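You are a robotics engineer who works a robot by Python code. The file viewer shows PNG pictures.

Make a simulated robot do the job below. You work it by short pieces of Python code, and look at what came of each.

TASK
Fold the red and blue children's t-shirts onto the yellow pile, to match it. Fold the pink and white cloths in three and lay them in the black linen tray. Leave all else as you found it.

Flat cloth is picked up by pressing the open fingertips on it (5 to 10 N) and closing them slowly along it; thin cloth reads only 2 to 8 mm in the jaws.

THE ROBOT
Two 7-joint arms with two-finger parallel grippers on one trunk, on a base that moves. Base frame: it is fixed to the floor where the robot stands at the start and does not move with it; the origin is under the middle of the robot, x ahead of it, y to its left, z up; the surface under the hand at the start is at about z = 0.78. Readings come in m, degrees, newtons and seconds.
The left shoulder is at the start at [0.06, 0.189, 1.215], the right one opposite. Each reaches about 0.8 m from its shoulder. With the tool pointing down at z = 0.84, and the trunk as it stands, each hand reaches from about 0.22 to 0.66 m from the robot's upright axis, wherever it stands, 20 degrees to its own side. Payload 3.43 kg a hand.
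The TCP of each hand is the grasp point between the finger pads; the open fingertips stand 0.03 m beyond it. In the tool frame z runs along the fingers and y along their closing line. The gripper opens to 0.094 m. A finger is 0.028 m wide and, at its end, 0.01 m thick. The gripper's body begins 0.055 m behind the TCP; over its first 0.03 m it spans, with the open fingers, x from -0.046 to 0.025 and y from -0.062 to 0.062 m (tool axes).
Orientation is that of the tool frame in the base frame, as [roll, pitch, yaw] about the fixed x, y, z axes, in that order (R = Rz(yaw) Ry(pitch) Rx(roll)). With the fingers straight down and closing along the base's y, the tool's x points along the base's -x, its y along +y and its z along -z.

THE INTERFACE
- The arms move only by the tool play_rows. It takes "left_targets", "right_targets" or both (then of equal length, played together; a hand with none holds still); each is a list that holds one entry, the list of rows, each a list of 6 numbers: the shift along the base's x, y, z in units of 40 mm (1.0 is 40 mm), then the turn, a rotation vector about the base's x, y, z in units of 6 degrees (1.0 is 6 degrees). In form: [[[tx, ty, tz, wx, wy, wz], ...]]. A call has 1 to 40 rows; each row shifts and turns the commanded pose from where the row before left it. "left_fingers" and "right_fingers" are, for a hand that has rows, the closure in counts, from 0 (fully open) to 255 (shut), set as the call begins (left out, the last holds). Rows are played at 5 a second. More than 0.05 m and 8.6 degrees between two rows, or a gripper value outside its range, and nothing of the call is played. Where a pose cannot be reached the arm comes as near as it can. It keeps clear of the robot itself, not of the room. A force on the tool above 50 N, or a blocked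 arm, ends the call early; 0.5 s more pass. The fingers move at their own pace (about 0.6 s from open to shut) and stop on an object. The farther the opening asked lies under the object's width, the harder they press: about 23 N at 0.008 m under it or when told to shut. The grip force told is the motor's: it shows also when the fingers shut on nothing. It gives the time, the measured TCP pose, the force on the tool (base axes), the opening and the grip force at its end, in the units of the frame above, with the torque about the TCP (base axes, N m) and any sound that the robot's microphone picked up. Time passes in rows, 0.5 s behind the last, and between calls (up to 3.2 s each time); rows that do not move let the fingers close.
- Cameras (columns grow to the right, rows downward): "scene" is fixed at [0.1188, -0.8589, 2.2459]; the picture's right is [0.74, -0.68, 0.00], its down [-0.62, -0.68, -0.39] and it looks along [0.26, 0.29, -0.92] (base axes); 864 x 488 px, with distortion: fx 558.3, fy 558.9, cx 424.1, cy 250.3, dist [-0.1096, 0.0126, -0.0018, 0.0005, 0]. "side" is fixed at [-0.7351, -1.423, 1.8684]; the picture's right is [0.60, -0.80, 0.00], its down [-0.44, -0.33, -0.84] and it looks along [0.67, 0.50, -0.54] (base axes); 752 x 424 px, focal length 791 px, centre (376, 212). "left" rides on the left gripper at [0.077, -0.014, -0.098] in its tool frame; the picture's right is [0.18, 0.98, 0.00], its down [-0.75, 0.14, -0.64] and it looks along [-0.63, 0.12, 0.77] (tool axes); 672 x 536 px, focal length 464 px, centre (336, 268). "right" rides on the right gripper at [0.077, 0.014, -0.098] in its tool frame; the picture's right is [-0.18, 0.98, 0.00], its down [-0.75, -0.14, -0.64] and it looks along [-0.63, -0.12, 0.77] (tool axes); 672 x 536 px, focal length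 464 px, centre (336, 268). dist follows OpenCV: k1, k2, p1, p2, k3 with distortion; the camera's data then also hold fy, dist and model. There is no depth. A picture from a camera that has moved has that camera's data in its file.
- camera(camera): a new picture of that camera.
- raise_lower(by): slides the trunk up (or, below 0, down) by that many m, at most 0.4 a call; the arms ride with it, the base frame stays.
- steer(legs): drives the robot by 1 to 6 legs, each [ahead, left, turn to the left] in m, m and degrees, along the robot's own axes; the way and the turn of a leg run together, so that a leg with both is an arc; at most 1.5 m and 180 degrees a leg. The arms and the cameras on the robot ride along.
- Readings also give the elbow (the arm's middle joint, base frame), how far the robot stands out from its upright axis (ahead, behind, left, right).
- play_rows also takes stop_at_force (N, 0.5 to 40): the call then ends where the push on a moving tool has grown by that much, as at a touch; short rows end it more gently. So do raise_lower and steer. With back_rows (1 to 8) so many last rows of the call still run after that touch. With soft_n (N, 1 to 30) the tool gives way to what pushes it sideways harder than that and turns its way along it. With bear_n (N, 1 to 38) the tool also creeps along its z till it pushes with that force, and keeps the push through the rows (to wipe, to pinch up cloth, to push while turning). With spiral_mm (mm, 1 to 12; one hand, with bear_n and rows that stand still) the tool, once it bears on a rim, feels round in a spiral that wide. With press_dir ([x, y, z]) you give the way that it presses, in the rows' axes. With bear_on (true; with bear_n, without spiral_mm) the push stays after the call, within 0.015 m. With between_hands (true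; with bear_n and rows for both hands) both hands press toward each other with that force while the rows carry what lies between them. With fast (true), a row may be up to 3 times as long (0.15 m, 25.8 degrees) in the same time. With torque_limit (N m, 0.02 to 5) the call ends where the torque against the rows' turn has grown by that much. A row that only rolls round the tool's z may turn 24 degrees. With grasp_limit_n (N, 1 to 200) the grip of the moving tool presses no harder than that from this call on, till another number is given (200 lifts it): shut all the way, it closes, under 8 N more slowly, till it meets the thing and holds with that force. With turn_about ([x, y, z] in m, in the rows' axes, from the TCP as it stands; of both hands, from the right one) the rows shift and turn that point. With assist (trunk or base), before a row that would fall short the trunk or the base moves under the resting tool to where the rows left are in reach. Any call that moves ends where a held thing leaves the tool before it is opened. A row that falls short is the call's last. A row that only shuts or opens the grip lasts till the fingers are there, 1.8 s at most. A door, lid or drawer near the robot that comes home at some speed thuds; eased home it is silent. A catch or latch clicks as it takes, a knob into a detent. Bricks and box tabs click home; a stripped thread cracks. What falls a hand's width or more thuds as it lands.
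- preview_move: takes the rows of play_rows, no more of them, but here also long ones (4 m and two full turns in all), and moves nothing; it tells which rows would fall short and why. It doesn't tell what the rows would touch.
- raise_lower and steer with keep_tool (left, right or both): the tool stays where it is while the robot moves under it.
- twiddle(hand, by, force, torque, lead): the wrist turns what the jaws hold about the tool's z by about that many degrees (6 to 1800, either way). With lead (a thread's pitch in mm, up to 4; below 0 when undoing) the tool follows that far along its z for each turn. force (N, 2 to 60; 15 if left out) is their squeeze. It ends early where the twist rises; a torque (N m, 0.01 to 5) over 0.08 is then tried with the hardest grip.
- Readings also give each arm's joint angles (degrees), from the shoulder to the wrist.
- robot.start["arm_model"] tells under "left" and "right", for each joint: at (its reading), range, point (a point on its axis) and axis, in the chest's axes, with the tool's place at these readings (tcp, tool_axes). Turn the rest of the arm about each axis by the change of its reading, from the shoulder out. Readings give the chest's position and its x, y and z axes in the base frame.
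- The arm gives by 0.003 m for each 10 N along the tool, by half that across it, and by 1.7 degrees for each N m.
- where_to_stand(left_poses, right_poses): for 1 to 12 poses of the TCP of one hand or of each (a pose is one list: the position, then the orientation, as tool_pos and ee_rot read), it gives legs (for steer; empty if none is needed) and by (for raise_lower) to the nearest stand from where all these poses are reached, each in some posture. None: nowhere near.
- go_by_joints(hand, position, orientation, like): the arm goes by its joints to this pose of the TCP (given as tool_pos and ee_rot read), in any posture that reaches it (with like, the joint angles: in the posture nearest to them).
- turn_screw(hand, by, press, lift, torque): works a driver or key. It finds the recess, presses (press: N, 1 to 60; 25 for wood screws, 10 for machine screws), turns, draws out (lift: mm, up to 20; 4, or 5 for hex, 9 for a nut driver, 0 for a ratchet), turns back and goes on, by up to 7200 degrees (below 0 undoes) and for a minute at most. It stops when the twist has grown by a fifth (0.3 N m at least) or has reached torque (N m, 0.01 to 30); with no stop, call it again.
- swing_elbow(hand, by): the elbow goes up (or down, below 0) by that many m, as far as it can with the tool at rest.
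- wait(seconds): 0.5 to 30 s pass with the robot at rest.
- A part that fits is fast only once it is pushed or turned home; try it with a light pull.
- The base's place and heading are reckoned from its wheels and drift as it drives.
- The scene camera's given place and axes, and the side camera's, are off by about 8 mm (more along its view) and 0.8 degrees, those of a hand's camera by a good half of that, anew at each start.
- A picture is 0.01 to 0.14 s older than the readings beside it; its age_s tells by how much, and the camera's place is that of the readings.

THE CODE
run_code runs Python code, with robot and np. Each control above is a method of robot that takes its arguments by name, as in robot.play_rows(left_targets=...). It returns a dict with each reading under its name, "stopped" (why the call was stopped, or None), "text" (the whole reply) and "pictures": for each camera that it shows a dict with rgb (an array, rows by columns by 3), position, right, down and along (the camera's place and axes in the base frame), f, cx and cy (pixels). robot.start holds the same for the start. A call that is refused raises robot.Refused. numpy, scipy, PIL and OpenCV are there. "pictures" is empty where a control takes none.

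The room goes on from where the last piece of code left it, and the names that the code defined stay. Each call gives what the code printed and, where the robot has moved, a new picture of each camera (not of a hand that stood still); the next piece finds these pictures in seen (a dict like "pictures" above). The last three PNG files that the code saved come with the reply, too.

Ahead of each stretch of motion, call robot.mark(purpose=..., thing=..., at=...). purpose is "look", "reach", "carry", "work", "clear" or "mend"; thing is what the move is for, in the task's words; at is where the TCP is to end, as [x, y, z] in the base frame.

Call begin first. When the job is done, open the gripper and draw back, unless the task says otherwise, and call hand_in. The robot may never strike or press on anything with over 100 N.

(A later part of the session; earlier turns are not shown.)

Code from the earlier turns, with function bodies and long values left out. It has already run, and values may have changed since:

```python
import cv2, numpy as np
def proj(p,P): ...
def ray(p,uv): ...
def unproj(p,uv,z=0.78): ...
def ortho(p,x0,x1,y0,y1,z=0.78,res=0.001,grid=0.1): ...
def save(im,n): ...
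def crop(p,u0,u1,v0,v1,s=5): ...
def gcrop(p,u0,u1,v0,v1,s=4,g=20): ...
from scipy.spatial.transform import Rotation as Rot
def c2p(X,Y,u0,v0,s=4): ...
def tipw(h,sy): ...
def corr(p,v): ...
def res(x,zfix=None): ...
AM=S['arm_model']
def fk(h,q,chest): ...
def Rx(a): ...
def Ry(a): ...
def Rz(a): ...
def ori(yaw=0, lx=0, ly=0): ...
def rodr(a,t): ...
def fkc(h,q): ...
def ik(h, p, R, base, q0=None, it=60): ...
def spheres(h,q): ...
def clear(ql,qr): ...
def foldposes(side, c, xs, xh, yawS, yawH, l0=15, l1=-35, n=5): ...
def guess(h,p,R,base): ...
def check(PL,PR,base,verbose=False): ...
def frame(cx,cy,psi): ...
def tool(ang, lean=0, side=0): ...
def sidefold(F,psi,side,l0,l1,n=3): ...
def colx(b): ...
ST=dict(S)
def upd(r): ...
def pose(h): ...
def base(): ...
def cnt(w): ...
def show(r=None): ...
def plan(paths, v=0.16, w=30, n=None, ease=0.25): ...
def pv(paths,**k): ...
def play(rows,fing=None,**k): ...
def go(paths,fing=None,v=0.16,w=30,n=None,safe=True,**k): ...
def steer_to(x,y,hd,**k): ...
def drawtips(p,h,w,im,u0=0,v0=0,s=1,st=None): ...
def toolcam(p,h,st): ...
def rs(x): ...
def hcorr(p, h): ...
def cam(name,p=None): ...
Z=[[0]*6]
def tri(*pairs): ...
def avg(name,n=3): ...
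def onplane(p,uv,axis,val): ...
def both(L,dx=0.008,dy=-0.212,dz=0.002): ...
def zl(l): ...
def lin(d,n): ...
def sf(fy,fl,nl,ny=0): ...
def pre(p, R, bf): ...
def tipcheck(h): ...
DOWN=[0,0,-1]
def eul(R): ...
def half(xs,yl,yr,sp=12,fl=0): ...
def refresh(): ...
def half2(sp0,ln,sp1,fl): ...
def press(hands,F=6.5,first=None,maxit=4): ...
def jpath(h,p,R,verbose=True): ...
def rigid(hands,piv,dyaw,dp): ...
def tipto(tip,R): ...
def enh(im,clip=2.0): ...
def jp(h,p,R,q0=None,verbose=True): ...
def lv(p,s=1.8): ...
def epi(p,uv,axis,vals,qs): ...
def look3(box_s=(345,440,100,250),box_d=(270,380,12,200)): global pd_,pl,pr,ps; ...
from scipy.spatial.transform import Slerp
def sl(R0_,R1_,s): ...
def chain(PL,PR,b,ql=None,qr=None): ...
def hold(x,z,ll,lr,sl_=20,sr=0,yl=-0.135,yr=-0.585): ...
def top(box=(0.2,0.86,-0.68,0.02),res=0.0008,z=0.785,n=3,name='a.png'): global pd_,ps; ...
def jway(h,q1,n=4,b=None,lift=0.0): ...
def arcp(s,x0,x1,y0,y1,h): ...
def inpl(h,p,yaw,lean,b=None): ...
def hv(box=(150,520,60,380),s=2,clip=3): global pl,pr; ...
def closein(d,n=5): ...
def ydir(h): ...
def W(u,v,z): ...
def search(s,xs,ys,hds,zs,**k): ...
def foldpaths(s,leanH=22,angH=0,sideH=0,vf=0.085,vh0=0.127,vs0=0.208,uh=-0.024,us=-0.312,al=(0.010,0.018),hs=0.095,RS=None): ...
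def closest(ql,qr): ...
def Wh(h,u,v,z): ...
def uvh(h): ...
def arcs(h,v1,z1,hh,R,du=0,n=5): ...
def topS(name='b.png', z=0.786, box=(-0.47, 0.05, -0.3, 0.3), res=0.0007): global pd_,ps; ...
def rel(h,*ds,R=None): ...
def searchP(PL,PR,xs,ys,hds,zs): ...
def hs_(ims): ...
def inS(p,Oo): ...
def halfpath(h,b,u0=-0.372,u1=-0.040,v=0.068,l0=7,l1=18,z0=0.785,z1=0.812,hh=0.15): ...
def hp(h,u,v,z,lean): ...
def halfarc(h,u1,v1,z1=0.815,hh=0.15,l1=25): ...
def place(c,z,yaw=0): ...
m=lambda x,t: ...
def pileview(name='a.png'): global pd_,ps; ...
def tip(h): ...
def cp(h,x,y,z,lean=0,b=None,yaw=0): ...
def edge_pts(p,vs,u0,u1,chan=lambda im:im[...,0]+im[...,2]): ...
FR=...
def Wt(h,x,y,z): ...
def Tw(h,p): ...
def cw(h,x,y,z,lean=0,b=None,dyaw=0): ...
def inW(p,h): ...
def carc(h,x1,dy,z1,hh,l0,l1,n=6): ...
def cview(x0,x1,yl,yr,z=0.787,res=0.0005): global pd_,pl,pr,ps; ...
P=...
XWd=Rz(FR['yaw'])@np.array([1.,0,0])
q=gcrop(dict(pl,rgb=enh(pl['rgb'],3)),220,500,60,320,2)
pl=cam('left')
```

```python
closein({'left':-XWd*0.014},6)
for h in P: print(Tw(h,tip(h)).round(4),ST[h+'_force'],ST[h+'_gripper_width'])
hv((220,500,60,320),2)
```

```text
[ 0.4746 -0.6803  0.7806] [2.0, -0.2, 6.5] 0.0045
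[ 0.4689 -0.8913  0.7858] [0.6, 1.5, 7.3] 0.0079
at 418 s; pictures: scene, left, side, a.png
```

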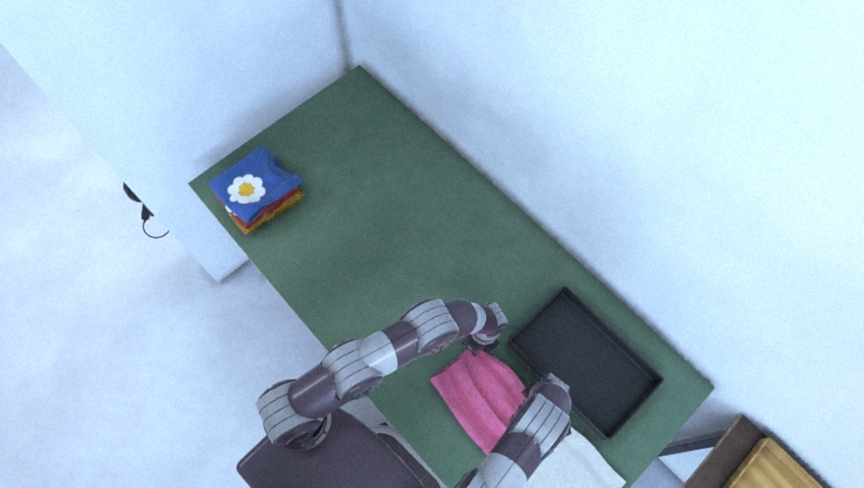

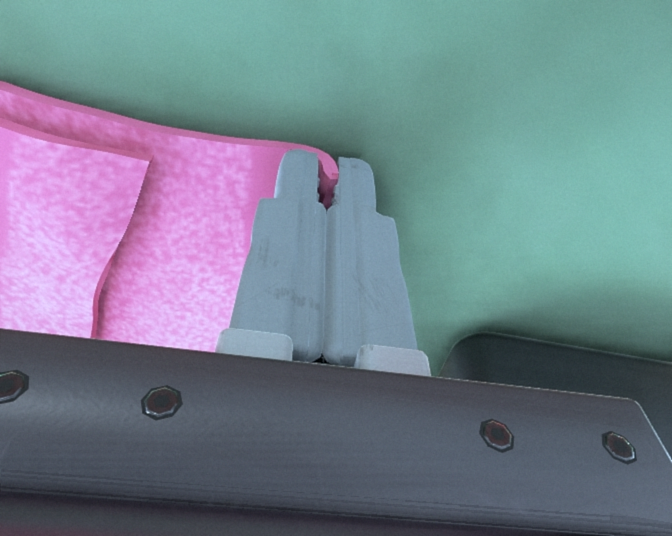

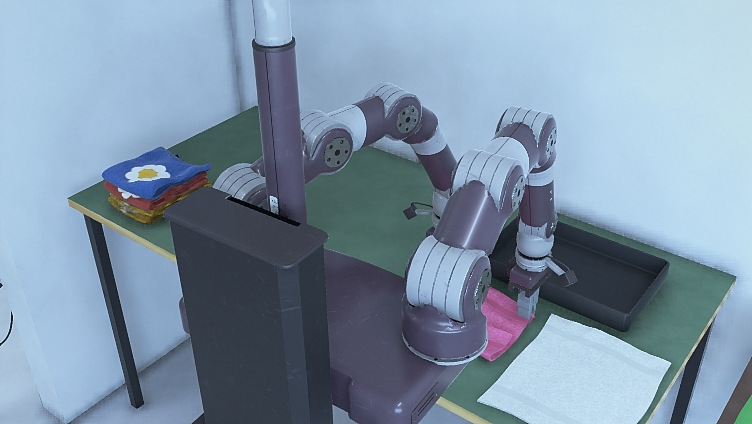

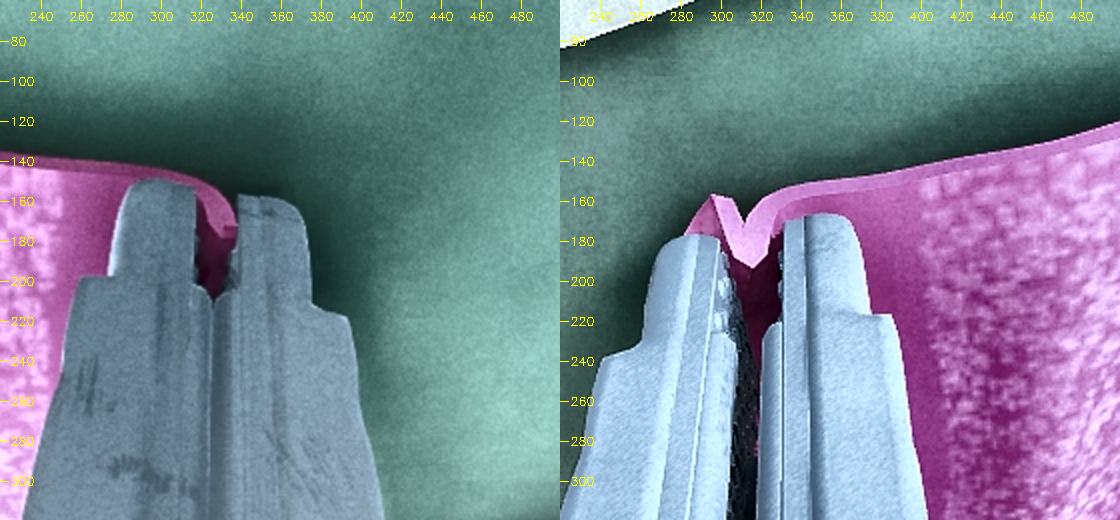

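```python
cview(0.26,0.54,-0.6,-0.96,z=0.787)
PL=carc('left',0.385,0.002,0.825,0.04,-4,34);PR=carc('right',0.365,-0.002,0.825,0.045,0,34)
_=chain(PL,PR,base())
```

```text
[ 0.44  -0.714  0.838] [-16.  58.  11.  86.  -0.  22. -77.] 0.0 | [ 0.427 -0.925  0.845] [ -5.  49.  21.  92.   0.  13. -82.] 0.0 [0.114 0.245]
[ 0.42  -0.711  0.86 ] [-17.  49.  15.  97.  -0.  10. -76.] 0.0 | [ 0.405 -0.925  0.867] [ -6.  40.  25. 102.   1.   2. -82.] 0.0001 [0.12 0.22]
[ 0.395 -0.709  0.872] [-18.  42.  20. 106.   0.  -4. -76.] 0.0 | [ 0.376 -0.925  0.879] [ -6.  34.  30. 111.   0. -11. -81.] 0.0003 [0.126 0.179]
[ 0.369 -0.706  0.873] [-18.  39.  25. 114.   0. -19. -75.] 0.0 | [ 0.348 -0.924  0.879] [ -7.  30.  35. 117.  -0. -25. -80.] 0.0 [0.132 0.132]
[ 0.35  -0.704  0.864] [-19.  38.  30. 117.   0. -34. -74.] 0.0 | [ 0.326 -0.924  0.867] [ -7.  31.  42. 120.  -0. -40. -79.] 0.0 [0.138 0.092]
[ 0.341 -0.702  0.85 ] [-19.  41.  35. 117.   0. -48. -74.] 0.0 | [ 0.317 -0.924  0.85 ] [ -7.  35.  48. 118.  -0. -54. -79.] 0.0 [0.141 0.066]
at 418 s; pictures: a.png, b.png
```

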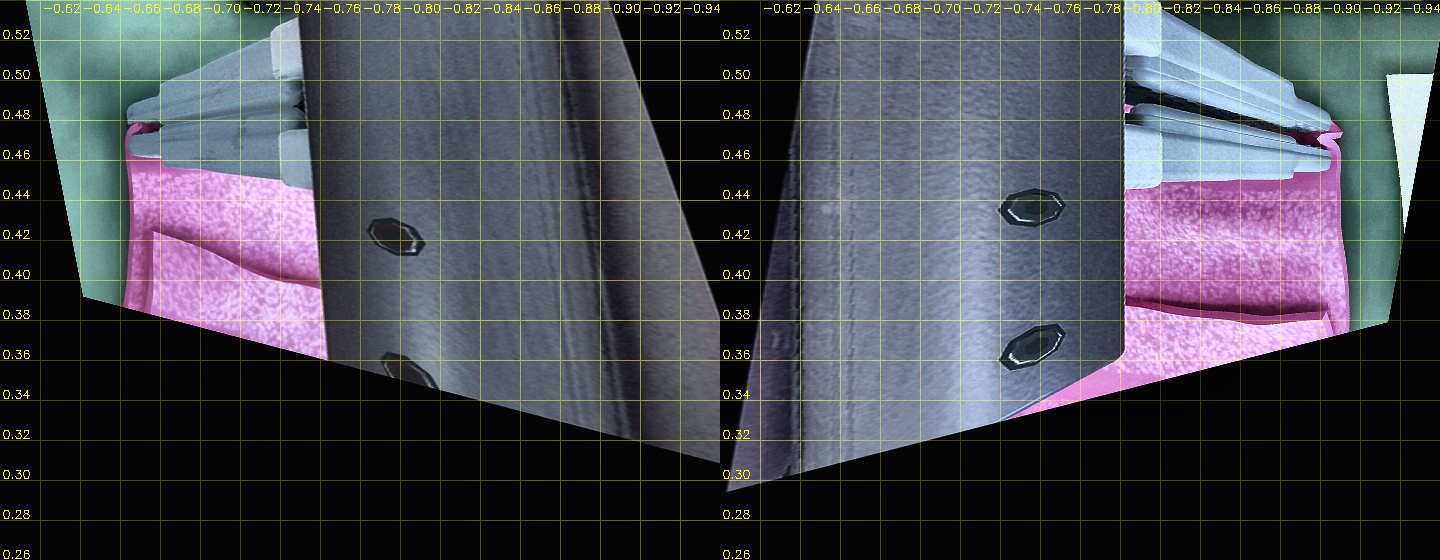

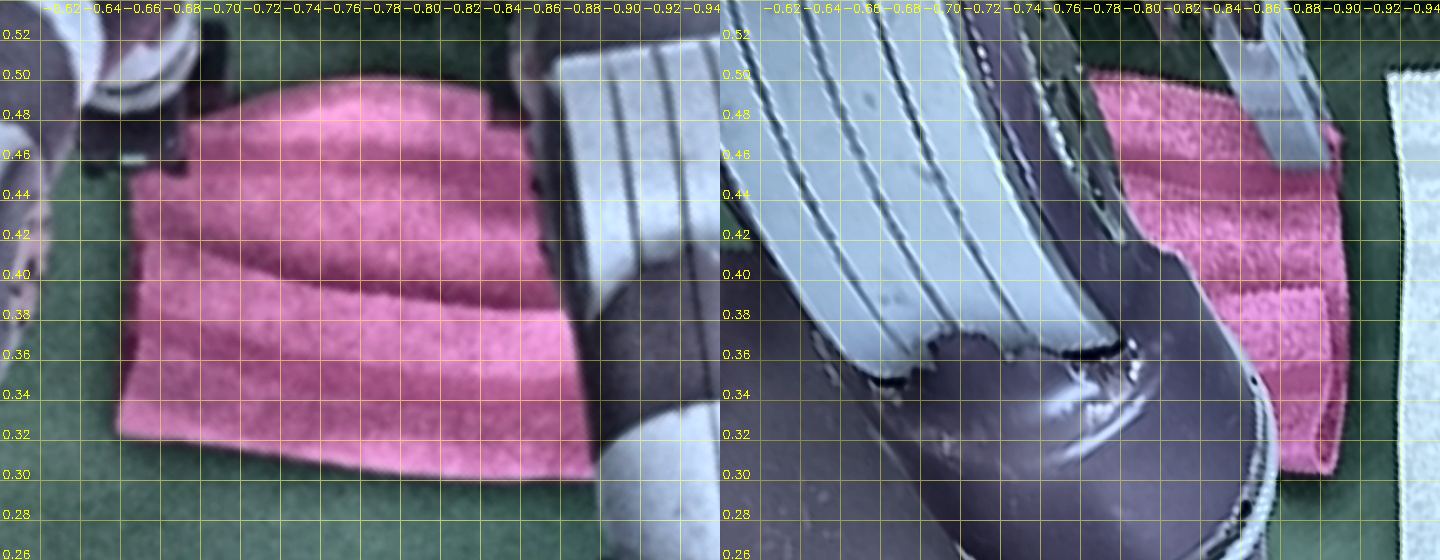

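```python
PL=carc('left',0.380,0.004,0.814,0.042,-4,32);PR=carc('right',0.340,-0.002,0.814,0.055,0,27)
_=chain(PL,PR,base())
robot.mark(purpose='work',thing='pink cloth',at=list(map(float,PL[-1][0])))
go({'left':PL,'right':PR},{'left':255,'right':255},v=0.07,w=20,grasp_limit_n=200)
for h in P: print(Tw(h,tip(h)).round(4),ST[h+'_force'],ST[h+'_gripper_width'])
cview(0.24,0.52,-0.6,-0.96,z=0.79)
```

```text
[ 0.439 -0.713  0.837] [-16.  59.  11.  86.  -0.  23. -77.] 0.0 | [ 0.426 -0.925  0.848] [ -5.  49.  21.  92.   0.  15. -82.] 0.0 [0.114 0.247]
[ 0.419 -0.711  0.858] [-17.  50.  15.  96.  -0.  11. -76.] 0.0 | [ 0.4   -0.925  0.872] [ -6.  40.  24. 102.   1.   5. -81.] 0.0 [0.12  0.221]
[ 0.393 -0.708  0.868] [-18.  43.  20. 106.   0.  -3. -76.] 0.0 | [ 0.366 -0.924  0.884] [ -7.  33.  29. 111.  -0.  -6. -80.] 0.0002 [0.126 0.18 ]
[ 0.366 -0.704  0.867] [-18.  39.  25. 113.   0. -17. -75.] 0.0 | [ 0.331 -0.923  0.881] [ -7.  29.  35. 118.  -0. -20. -79.] 0.0 [0.133 0.131]
[ 0.346 -0.702  0.856] [-19.  39.  30. 117.   0. -32. -74.] 0.0 | [ 0.306 -0.923  0.865] [ -8.  30.  41. 121.  -0. -34. -78.] 0.0 [0.14  0.091]
[ 0.337 -0.7    0.839] [-19.  43.  35. 116.   0. -46. -74.] 0.0 | [ 0.295 -0.923  0.841] [ -8.  34.  47. 119.  -0. -47. -78.] 0.0 [0.137 0.065]
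[ 0.3782 -0.6759  0.8103] [0.2, -0.4, 0.3] 0.0043
[ 0.3391 -0.8932  0.8107] [-0.7, 0.9, -0.3] 0.0039
at 423 s; pictures: scene, right, left, side, a.png, b.png
```

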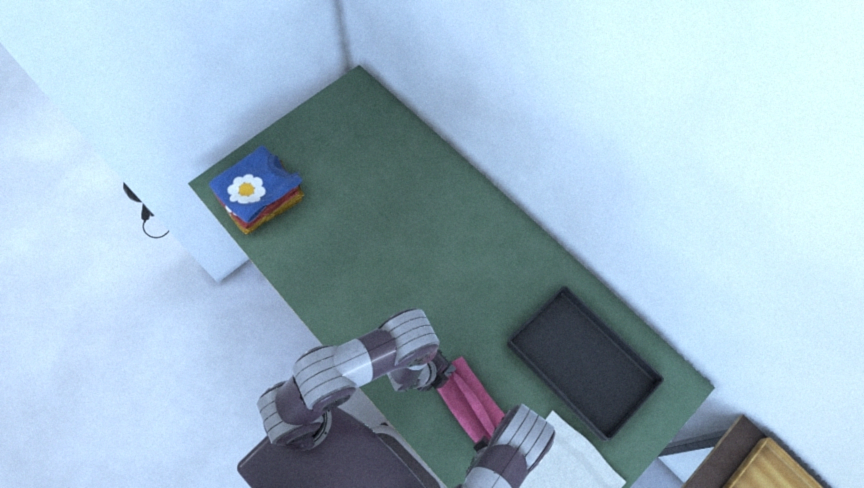

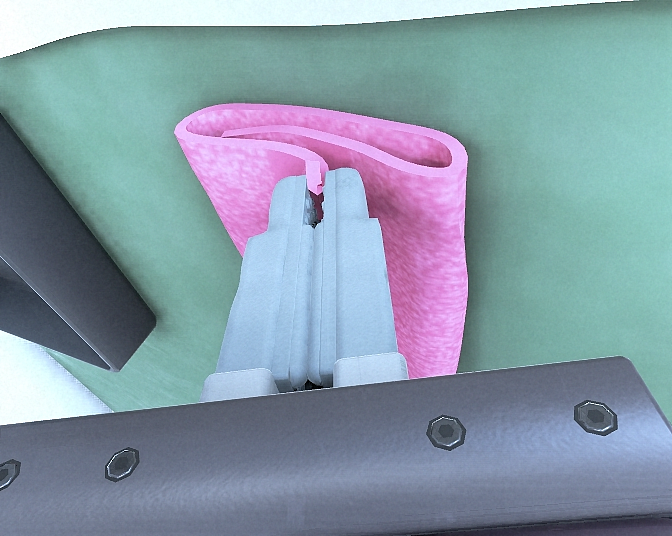

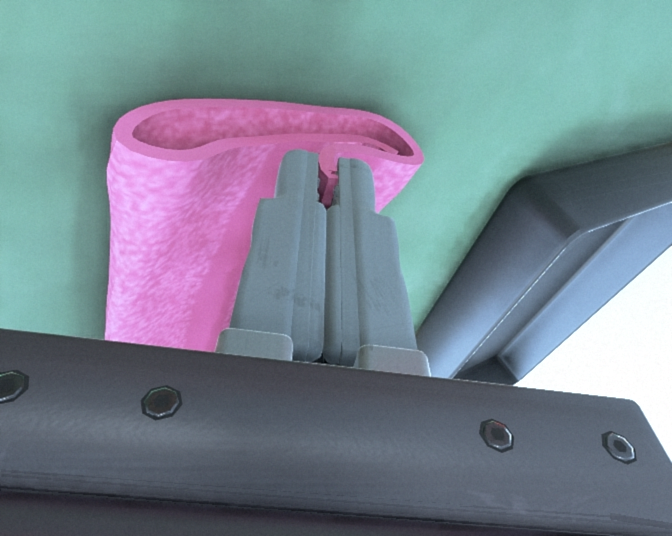

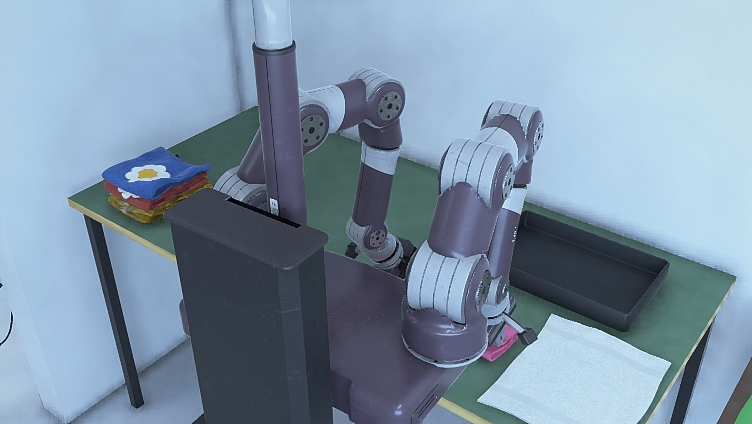

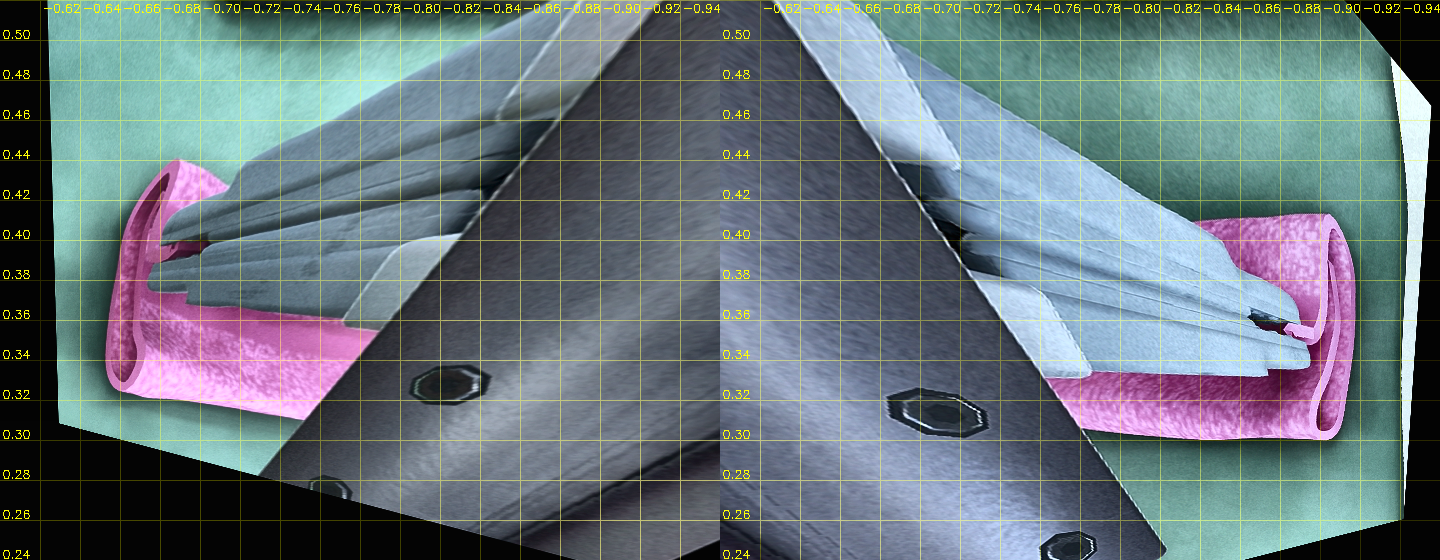

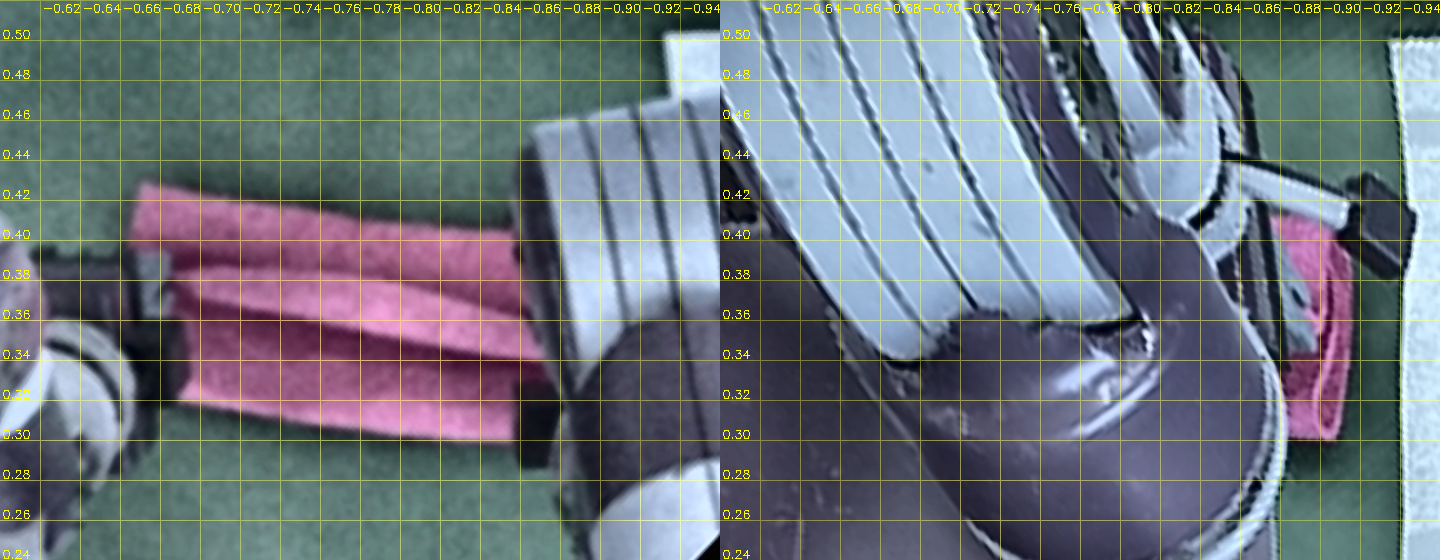

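```python
def ew(h,x,y,z,tilt=13,dyaw=0):
    s=1 if h=='left' else -1;a=FR['yaw']+dyaw
    return tipto(Wt(h,x,y,z),Rz(a)@Rx(-s*tilt)@tool(0))
def mid(a,b,t,p=None):
    R=Slerp([0,1],Rot.from_matrix([a[1],b[1]]))([t]).as_matrix()[0]
    return (a[0]+(b[0]-a[0])*t,R) if p is None else tipto(p,R)
A={'left':[cw('left',0.358,-0.676,0.817,22),cw('left',0.328,-0.675,0.819,12),cw('left',0.315,-0.672,0.835,6)],
   'right':[cw('right',0.32,-0.893,0.817,18),cw('right',0.295,-0.893,0.819,10),cw('right',0.285,-0.895,0.835,5)]}
E={'left':ew('left',0.372,-0.668,0.85,13,-7),'right':ew('right',0.35,-0.902,0.85,13,-2)}
for h in A: A[h]+= [mid(A[h][2],E[h],0.5,Wt(h,*({'left':(0.335,-0.668,0.86),'right':(0.31,-0.902,0.86)}[h]))),E[h]]
_=chain(A['left'],A['right'],base())
```

```text
[ 0.32  -0.7    0.845] [-20.  35.  38. 114.   0. -29. -73.] 0.0 | [ 0.279 -0.921  0.846] [ -9.  35.  37. 124.  -0. -35. -77.] 0.0 [0.131 0.079]
[ 0.295 -0.699  0.848] [-21.  34.  35. 116.   0. -16. -72.] 0.0001 | [ 0.258 -0.919  0.849] [-11.  34.  34. 126.  -0. -24. -76.] 0.0 [0.118 0.083]
[ 0.285 -0.697  0.865] [-22.  32.  31. 117.   0.  -6. -72.] 0.0 | [ 0.251 -0.92   0.865] [-11.  32.  31. 128.  -0. -15. -76.] 0.0 [0.118 0.078]
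[ 0.308 -0.692  0.89 ] [-16.  31.  28. 113.  37.  10. -72.] 0.0001 | [ 0.278 -0.931  0.89 ] [ -3.  47.  -4. 141. -52.  -8.  13.] 0.0002 [0.117 0.092]
[ 0.346 -0.69   0.879] [-10.  41.  19. 108.  47.  18. -46.] 0.0001 | [ 0.317 -0.936  0.879] [  3.  55. -13. 137. -92. -13.  94.] 0.0002 [0.137 0.11 ]
at 423 s; pictures: none, as the robot has not moved
```

```python
_=pv(A,v=0.09,w=35)
for h in A: print([(j['at'],j['range']) for j in robot.start['arm_model'][h]['joints']] if 'joints' in robot.start['arm_model'][h] else robot.start['arm_model'][h].keys())
```

```text
preview 20 every row is in reach
dict_keys(['at', 'range', 'point', 'axis', 'slides', 'tcp', 'tool_axes'])
dict_keys(['at', 'range', 'point', 'axis', 'slides', 'tcp', 'tool_axes'])
at 423 s; pictures: scene, side
```

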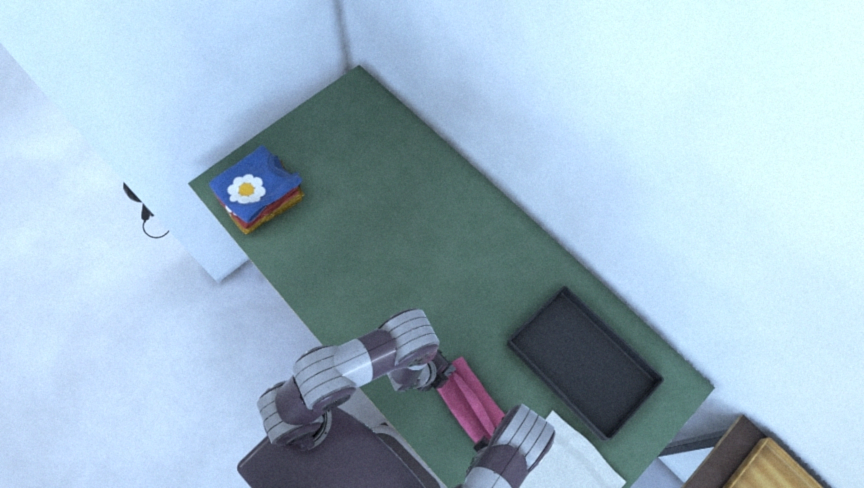

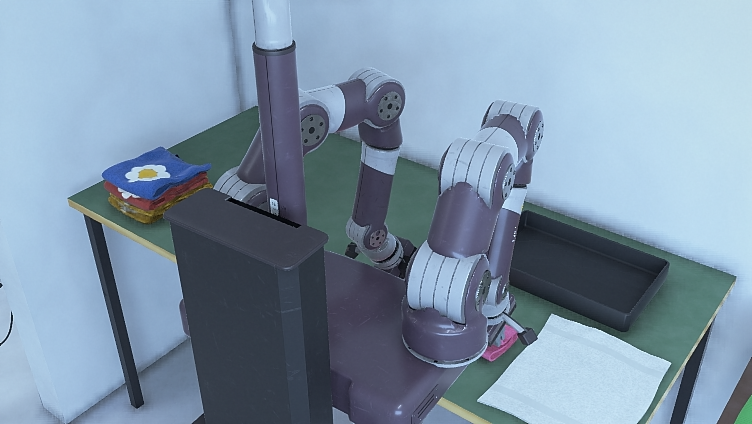

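```python
print(AM['right']['range'])
A={'left':[cw('left',0.358,-0.676,0.817,22),cw('left',0.328,-0.675,0.819,12),cw('left',0.315,-0.672,0.835,4),cw('left',0.325,-0.67,0.858,-4,dyaw=25)],
   'right':[cw('right',0.32,-0.893,0.817,18),cw('right',0.295,-0.893,0.819,8),cw('right',0.285,-0.895,0.835,-2),cw('right',0.31,-0.897,0.858,-12,dyaw=-25)]}
E={'left':ew('left',0.372,-0.668,0.845,13,-7),'right':ew('right',0.35,-0.902,0.845,13,-2)}
E['right']=tipto(Wt('right',0.35,-0.902,0.845),Ry(4)@E['right'][1])
for h in A: A[h]+= [mid(A[h][3],E[h],0.5),E[h]]
def dense(L,h,k=3):
    L=[pose(h)]+L;return [mid(a,b,t) for a,b in zip(L,L[1:]) for t in np.linspace(0,1,k+1)[1:]]
_=chain(dense(A['left'],'left',2),dense(A['right'],'right',2),base())
_=pv(A,v=0.09,w=35)
```

```text
[[-129.0, 129.0], [-18.0, 155.0], [-26.0, 95.0], [2.0, 147.0], [-164.0, 164.0], [-115.0, 55.0], [-172.0, 172.0]]
[ 0.328 -0.7    0.84 ] [-19.  36.  40. 113.  -0. -37. -74.] 0.0 | [ 0.287 -0.922  0.842] [ -9.  36.  40. 123.  -1. -41. -78.] 0.0 [0.137 0.072]
[ 0.32  -0.7    0.845] [-20.  35.  38. 114.   0. -29. -73.] 0.0 | [ 0.279 -0.921  0.846] [ -9.  35.  37. 124.  -0. -35. -77.] 0.0 [0.131 0.079]
[ 0.307 -0.7    0.847] [-21.  34.  36. 115.   0. -23. -73.] 0.0 | [ 0.269 -0.92   0.847] [-10.  35.  35. 125.  -0. -28. -77.] 0.0 [0.124 0.086]
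[ 0.295 -0.699  0.848] [-21.  34.  35. 116.   0. -16. -72.] 0.0 | [ 0.259 -0.919  0.849] [-11.  35.  33. 125.  -0. -21. -76.] 0.0 [0.118 0.086]
[ 0.29  -0.698  0.857] [-22.  33.  33. 116.   0. -10. -72.] 0.0 | [ 0.257 -0.919  0.857] [-11.  34.  30. 125.  -0. -12. -76.] 0.0 [0.116 0.088]
[ 0.286 -0.697  0.865] [-22.  33.  30. 116.   0.  -3. -72.] 0.0 | [ 0.254 -0.919  0.865] [-11.  34.  27. 124.  -0.  -3. -76.] 0.0001 [0.114 0.091]
[ 0.293 -0.697  0.876] [-21.  34.  25. 115.  -4.   6. -56.] 0.0002 | [ 0.269 -0.92   0.876] [-10.  36.  21. 121.  -3.   8. -62.] 0.0002 [0.106 0.116]
[ 0.3   -0.697  0.888] [-21.  35.  22. 113.   0.  14. -48.] 0.0003 | [ 0.284 -0.922  0.887] [ -9.  38.  18. 117.   0.  20. -53.] 0.0001 [0.092 0.144]
[ 0.311 -0.695  0.885] [-18.  36.  22. 111.  13.  16. -49.] 0.0 | [ 0.293 -0.925  0.884] [ -5.  39.  18. 115.  11.  20. -50.] 0.0 [0.097 0.133]
[ 0.323 -0.693  0.881] [-15.  37.  22. 108.  24.  17. -49.] 0.0 | [ 0.302 -0.929  0.881] [ -2.  39.  18. 115.  23.  19. -48.] 0.0001 [0.106 0.123]
[ 0.335 -0.692  0.878] [-12.  38.  23. 106.  35.  18. -47.] 0.0 | [ 0.311 -0.933  0.877] [  1.  39.  20. 114.  36.  18. -47.] 0.0002 [0.119 0.119]
[ 0.346 -0.69   0.874] [-10.  38.  25. 104.  46.  18. -45.] 0.0001 | [ 0.319 -0.936  0.874] [  3.  37.  24. 112.  51.  17. -48.] 0.0003 [0.136 0.119]
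preview 20 right hand would fall short: row 7, 8, 9 (row 7: the arm can't take that pose from this posture; short by 0.008 m and 5.0 degrees; another posture of the arm reaches the last pose; with assist the robot looks for a place from which the rows are in reach)
at 423 s; pictures: scene, side
```

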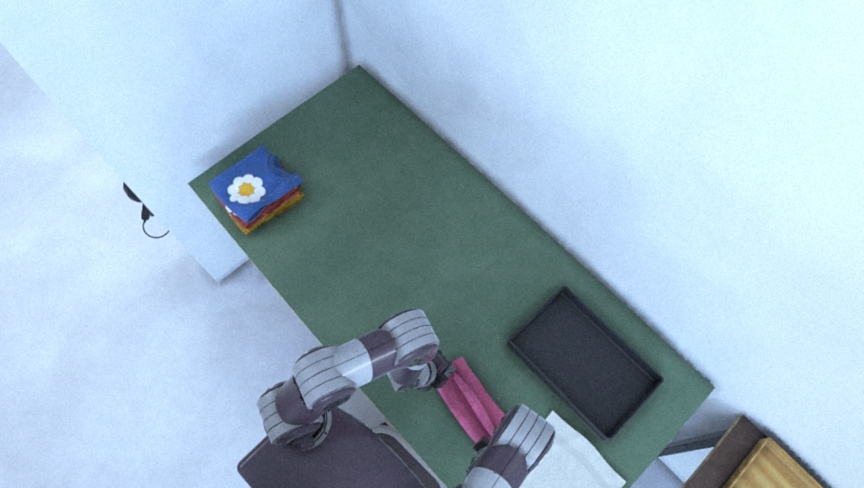

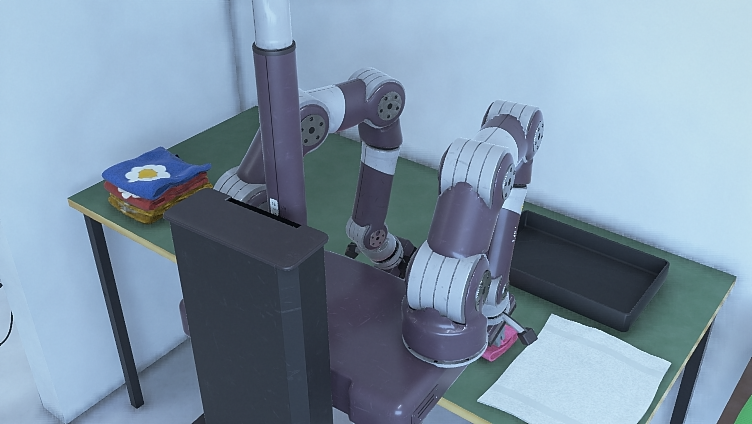

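```python
def quiet(paths,**k):
    rows=plan(paths,**k);N=len(next(iter(rows.values())))
    if N>40: rows=plan(paths,n=40)
    return N,robot.preview_move(**{h+'_targets':[r] for h,r in rows.items()})['text'][:150]
def mk(l2,x3,l3,x4,l4,dy3,dy4):
    A={'left':[cw('left',0.358,-0.676,0.817,22),cw('left',0.332,-0.675,0.819,12),cw('left',0.325,-0.672,0.838,4),cw('left',0.34,-0.67,0.858,-4,dyaw=25)],
   'right':[cw('right',0.32,-0.893,0.817,18),cw('right',0.298,-0.893,0.819,l2),cw('right',x3,-0.895,0.838,l3,dyaw=dy3),cw('right',x4,-0.897,0.858,l4,dyaw=dy4)]}
    for h in A: A[h]+= [mid(A[h][3],E[h],0.5),E[h]]
    return A
for a in [(10,0.295,4,0.33,-8,0,0),(10,0.295,4,0.33,-8,0,-25),(12,0.30,6,0.345,-6,0,-10),(8,0.295,-8,0.32,-14,0,-25),(12,0.295,8,0.345,0,-20,-50)]:
    print(a,quiet(mk(*a),v=0.09,w=35))
```

```text
(10, 0.295, 4, 0.33, -8, 0, 0) (23, 'every row is in reach')
(10, 0.295, 4, 0.33, -8, 0, -25) (20, "right hand would fall short: row 8, 9 (row 8: the arm can't take that pose from this posture; short by 0.015 m and 7.0 degrees; another posture of the")
(12, 0.3, 6, 0.345, -6, 0, -10) (22, 'every row is in reach')
(8, 0.295, -8, 0.32, -14, 0, -25) (21, 'every row is in reach')
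(12, 0.295, 8, 0.345, 0, -20, -50) (21, "right hand would fall short: row 11 (row 11: the arm can't take that pose from this posture; short by 0.006 m and 3.0 degrees; another posture of the ")
at 423 s; pictures: scene, side
```

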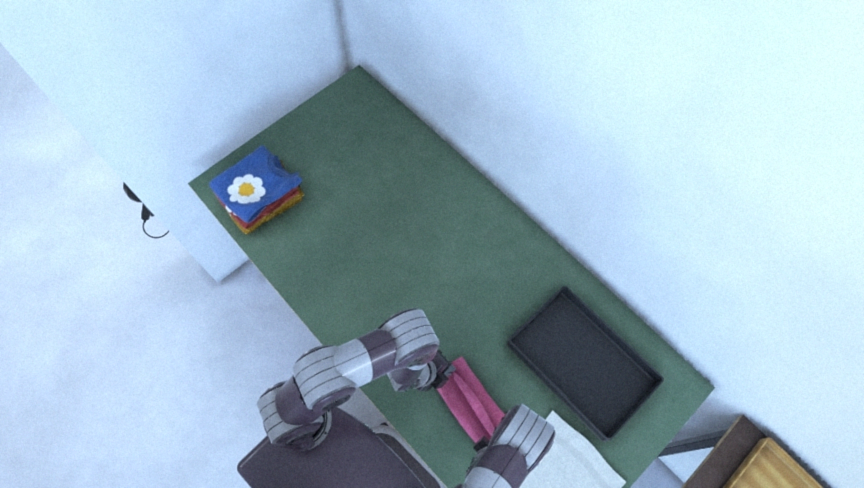

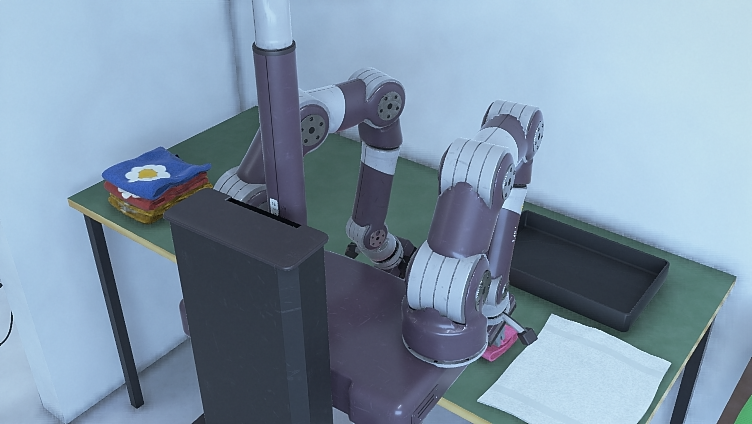

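```python
A=mk(10,0.295,4,0.33,-8,0,0)
robot.mark(purpose='clear',thing='pink cloth',at=list(map(float,A['left'][2][0])))
go({h:A[h][:3] for h in A},{'left':cnt(0.03),'right':cnt(0.03)},v=0.07,w=25)
cview(0.24,0.52,-0.6,-0.96,z=0.795)
print(ST['left_joint angles'],ST['right_joint angles'])
```

```text
[-21.2, 32.2, 30.1, 114.3, 0.2, -0.6, -72.4] [-10.4, 31.6, 29.8, 126.1, 1.2, -11.4, -77.5]
at 426 s; pictures: scene, right, left, side, a.png, b.png
```

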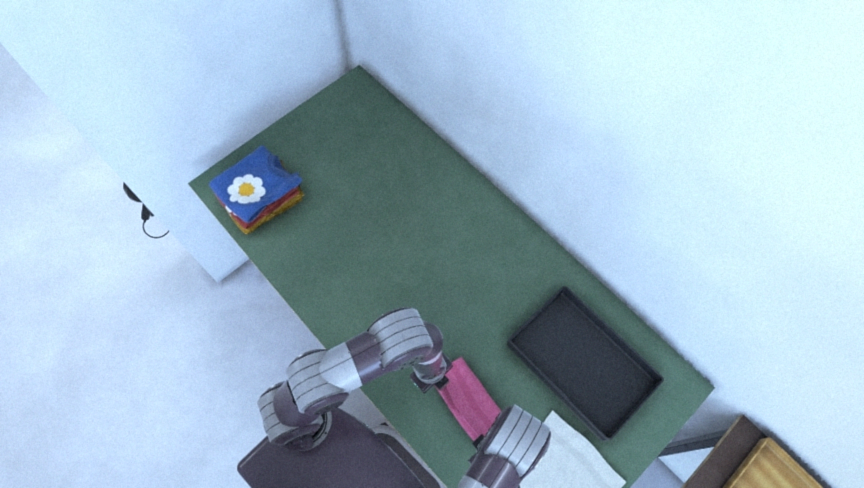

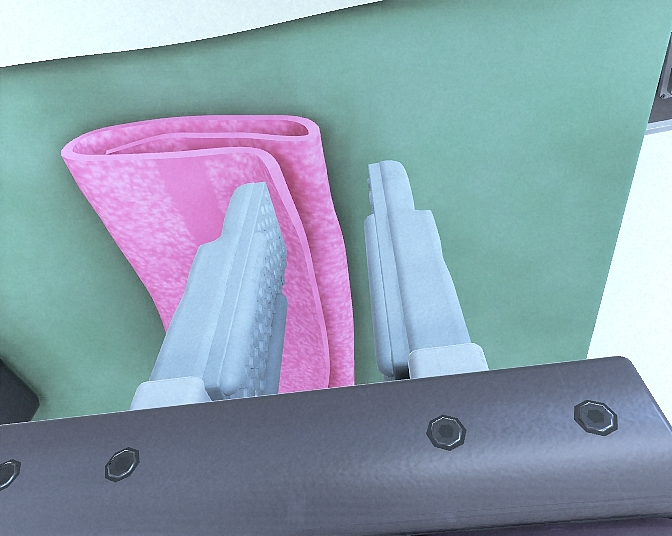

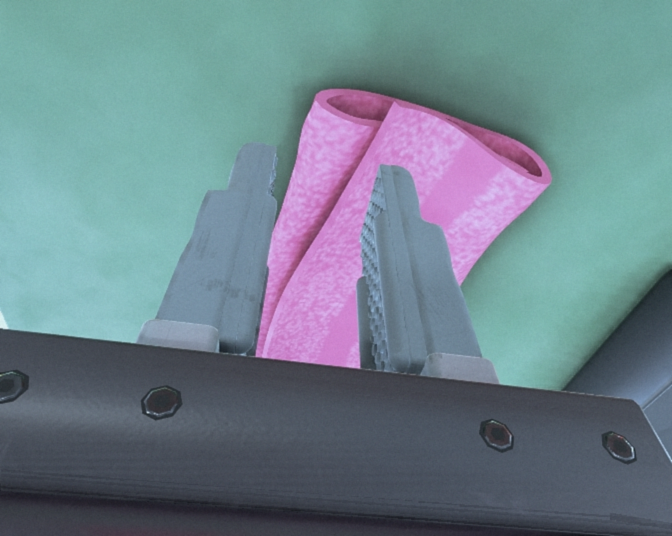

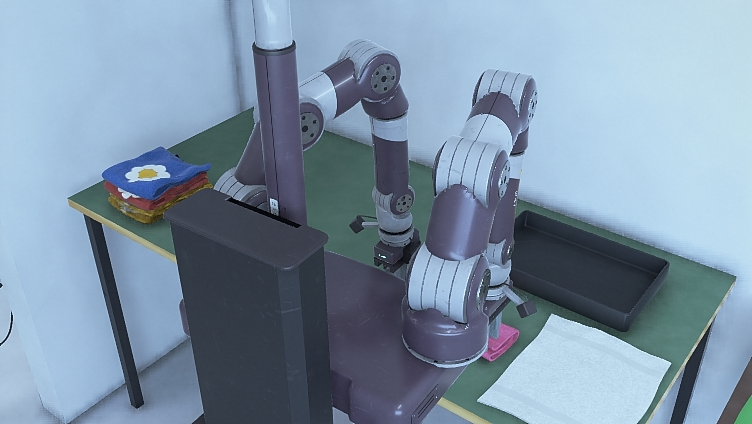

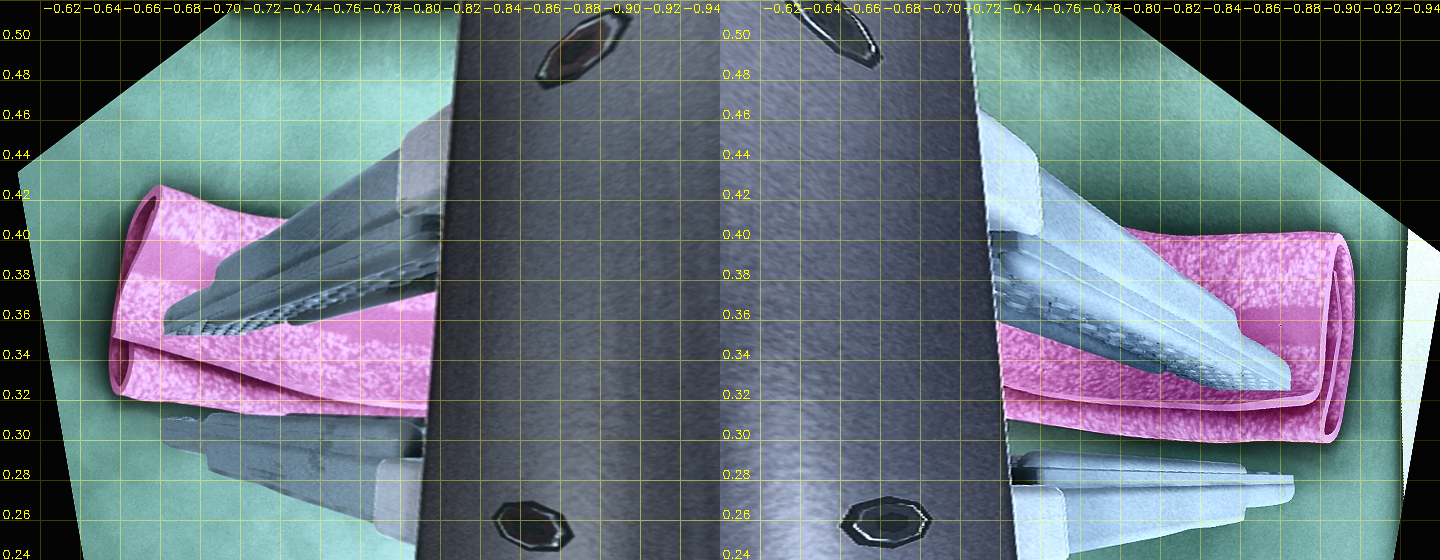

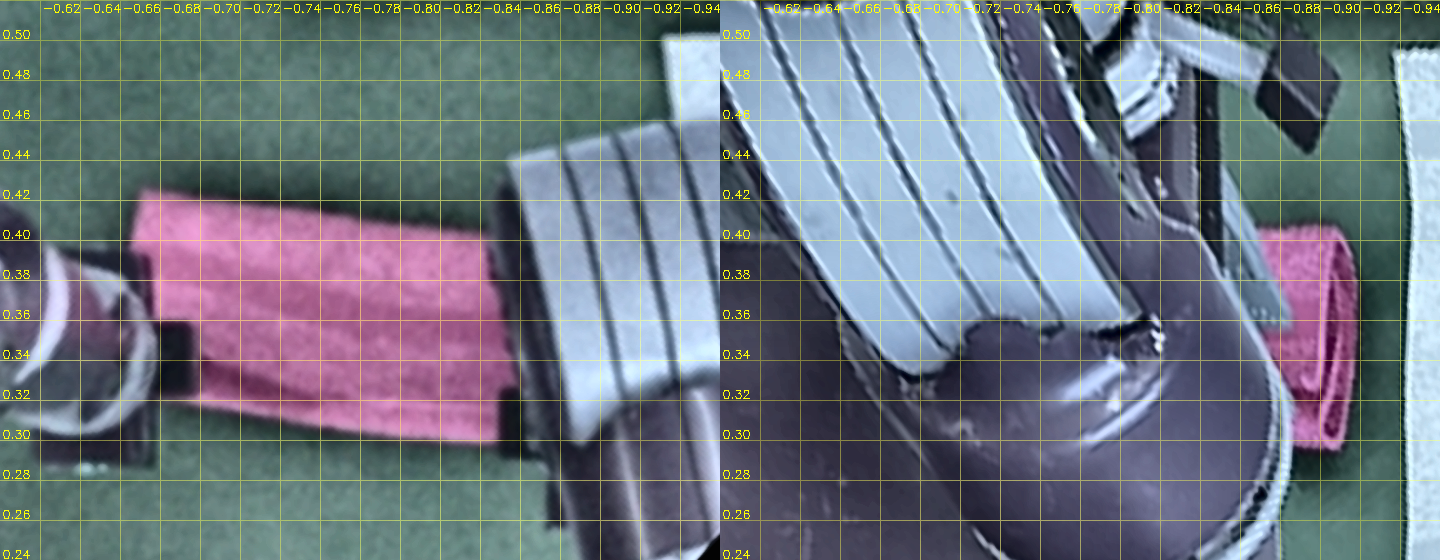

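```python
E={'left':ew('left',0.375,-0.681,0.835,13,-8),'right':ew('right',0.352,-0.895,0.835,13,-1)}
E['right']=tipto(Wt('right',0.352,-0.895,0.835),Ry(3)@E['right'][1])
B={'left':[cw('left',0.34,-0.672,0.856,-5)],'right':[cw('right',0.33,-0.897,0.856,-8)]}
for h in B: B[h]+=[mid(B[h][0],E[h],0.5),E[h]]
print(quiet(B,v=0.1,w=40))
robot.mark(purpose='reach',thing='pink cloth',at=list(map(float,ew('left',0.375,-0.681,0.787,13,-8)[0])))
go(B,{'left':cnt(0.045),'right':cnt(0.045)},v=0.1,w=40)
cview(0.26,0.48,-0.6,-0.96,z=0.79)
print(ST['left_joint angles'],ST['right_joint angles'])
```

```text
(16, 'every row is in reach')
[-11.7, 39.2, 26.8, 101.0, 44.8, 18.3, -42.9] [1.9, 36.0, 28.2, 109.3, 55.6, 15.5, -52.0]
at 429 s; pictures: scene, right, left, side, a.png, b.png
```

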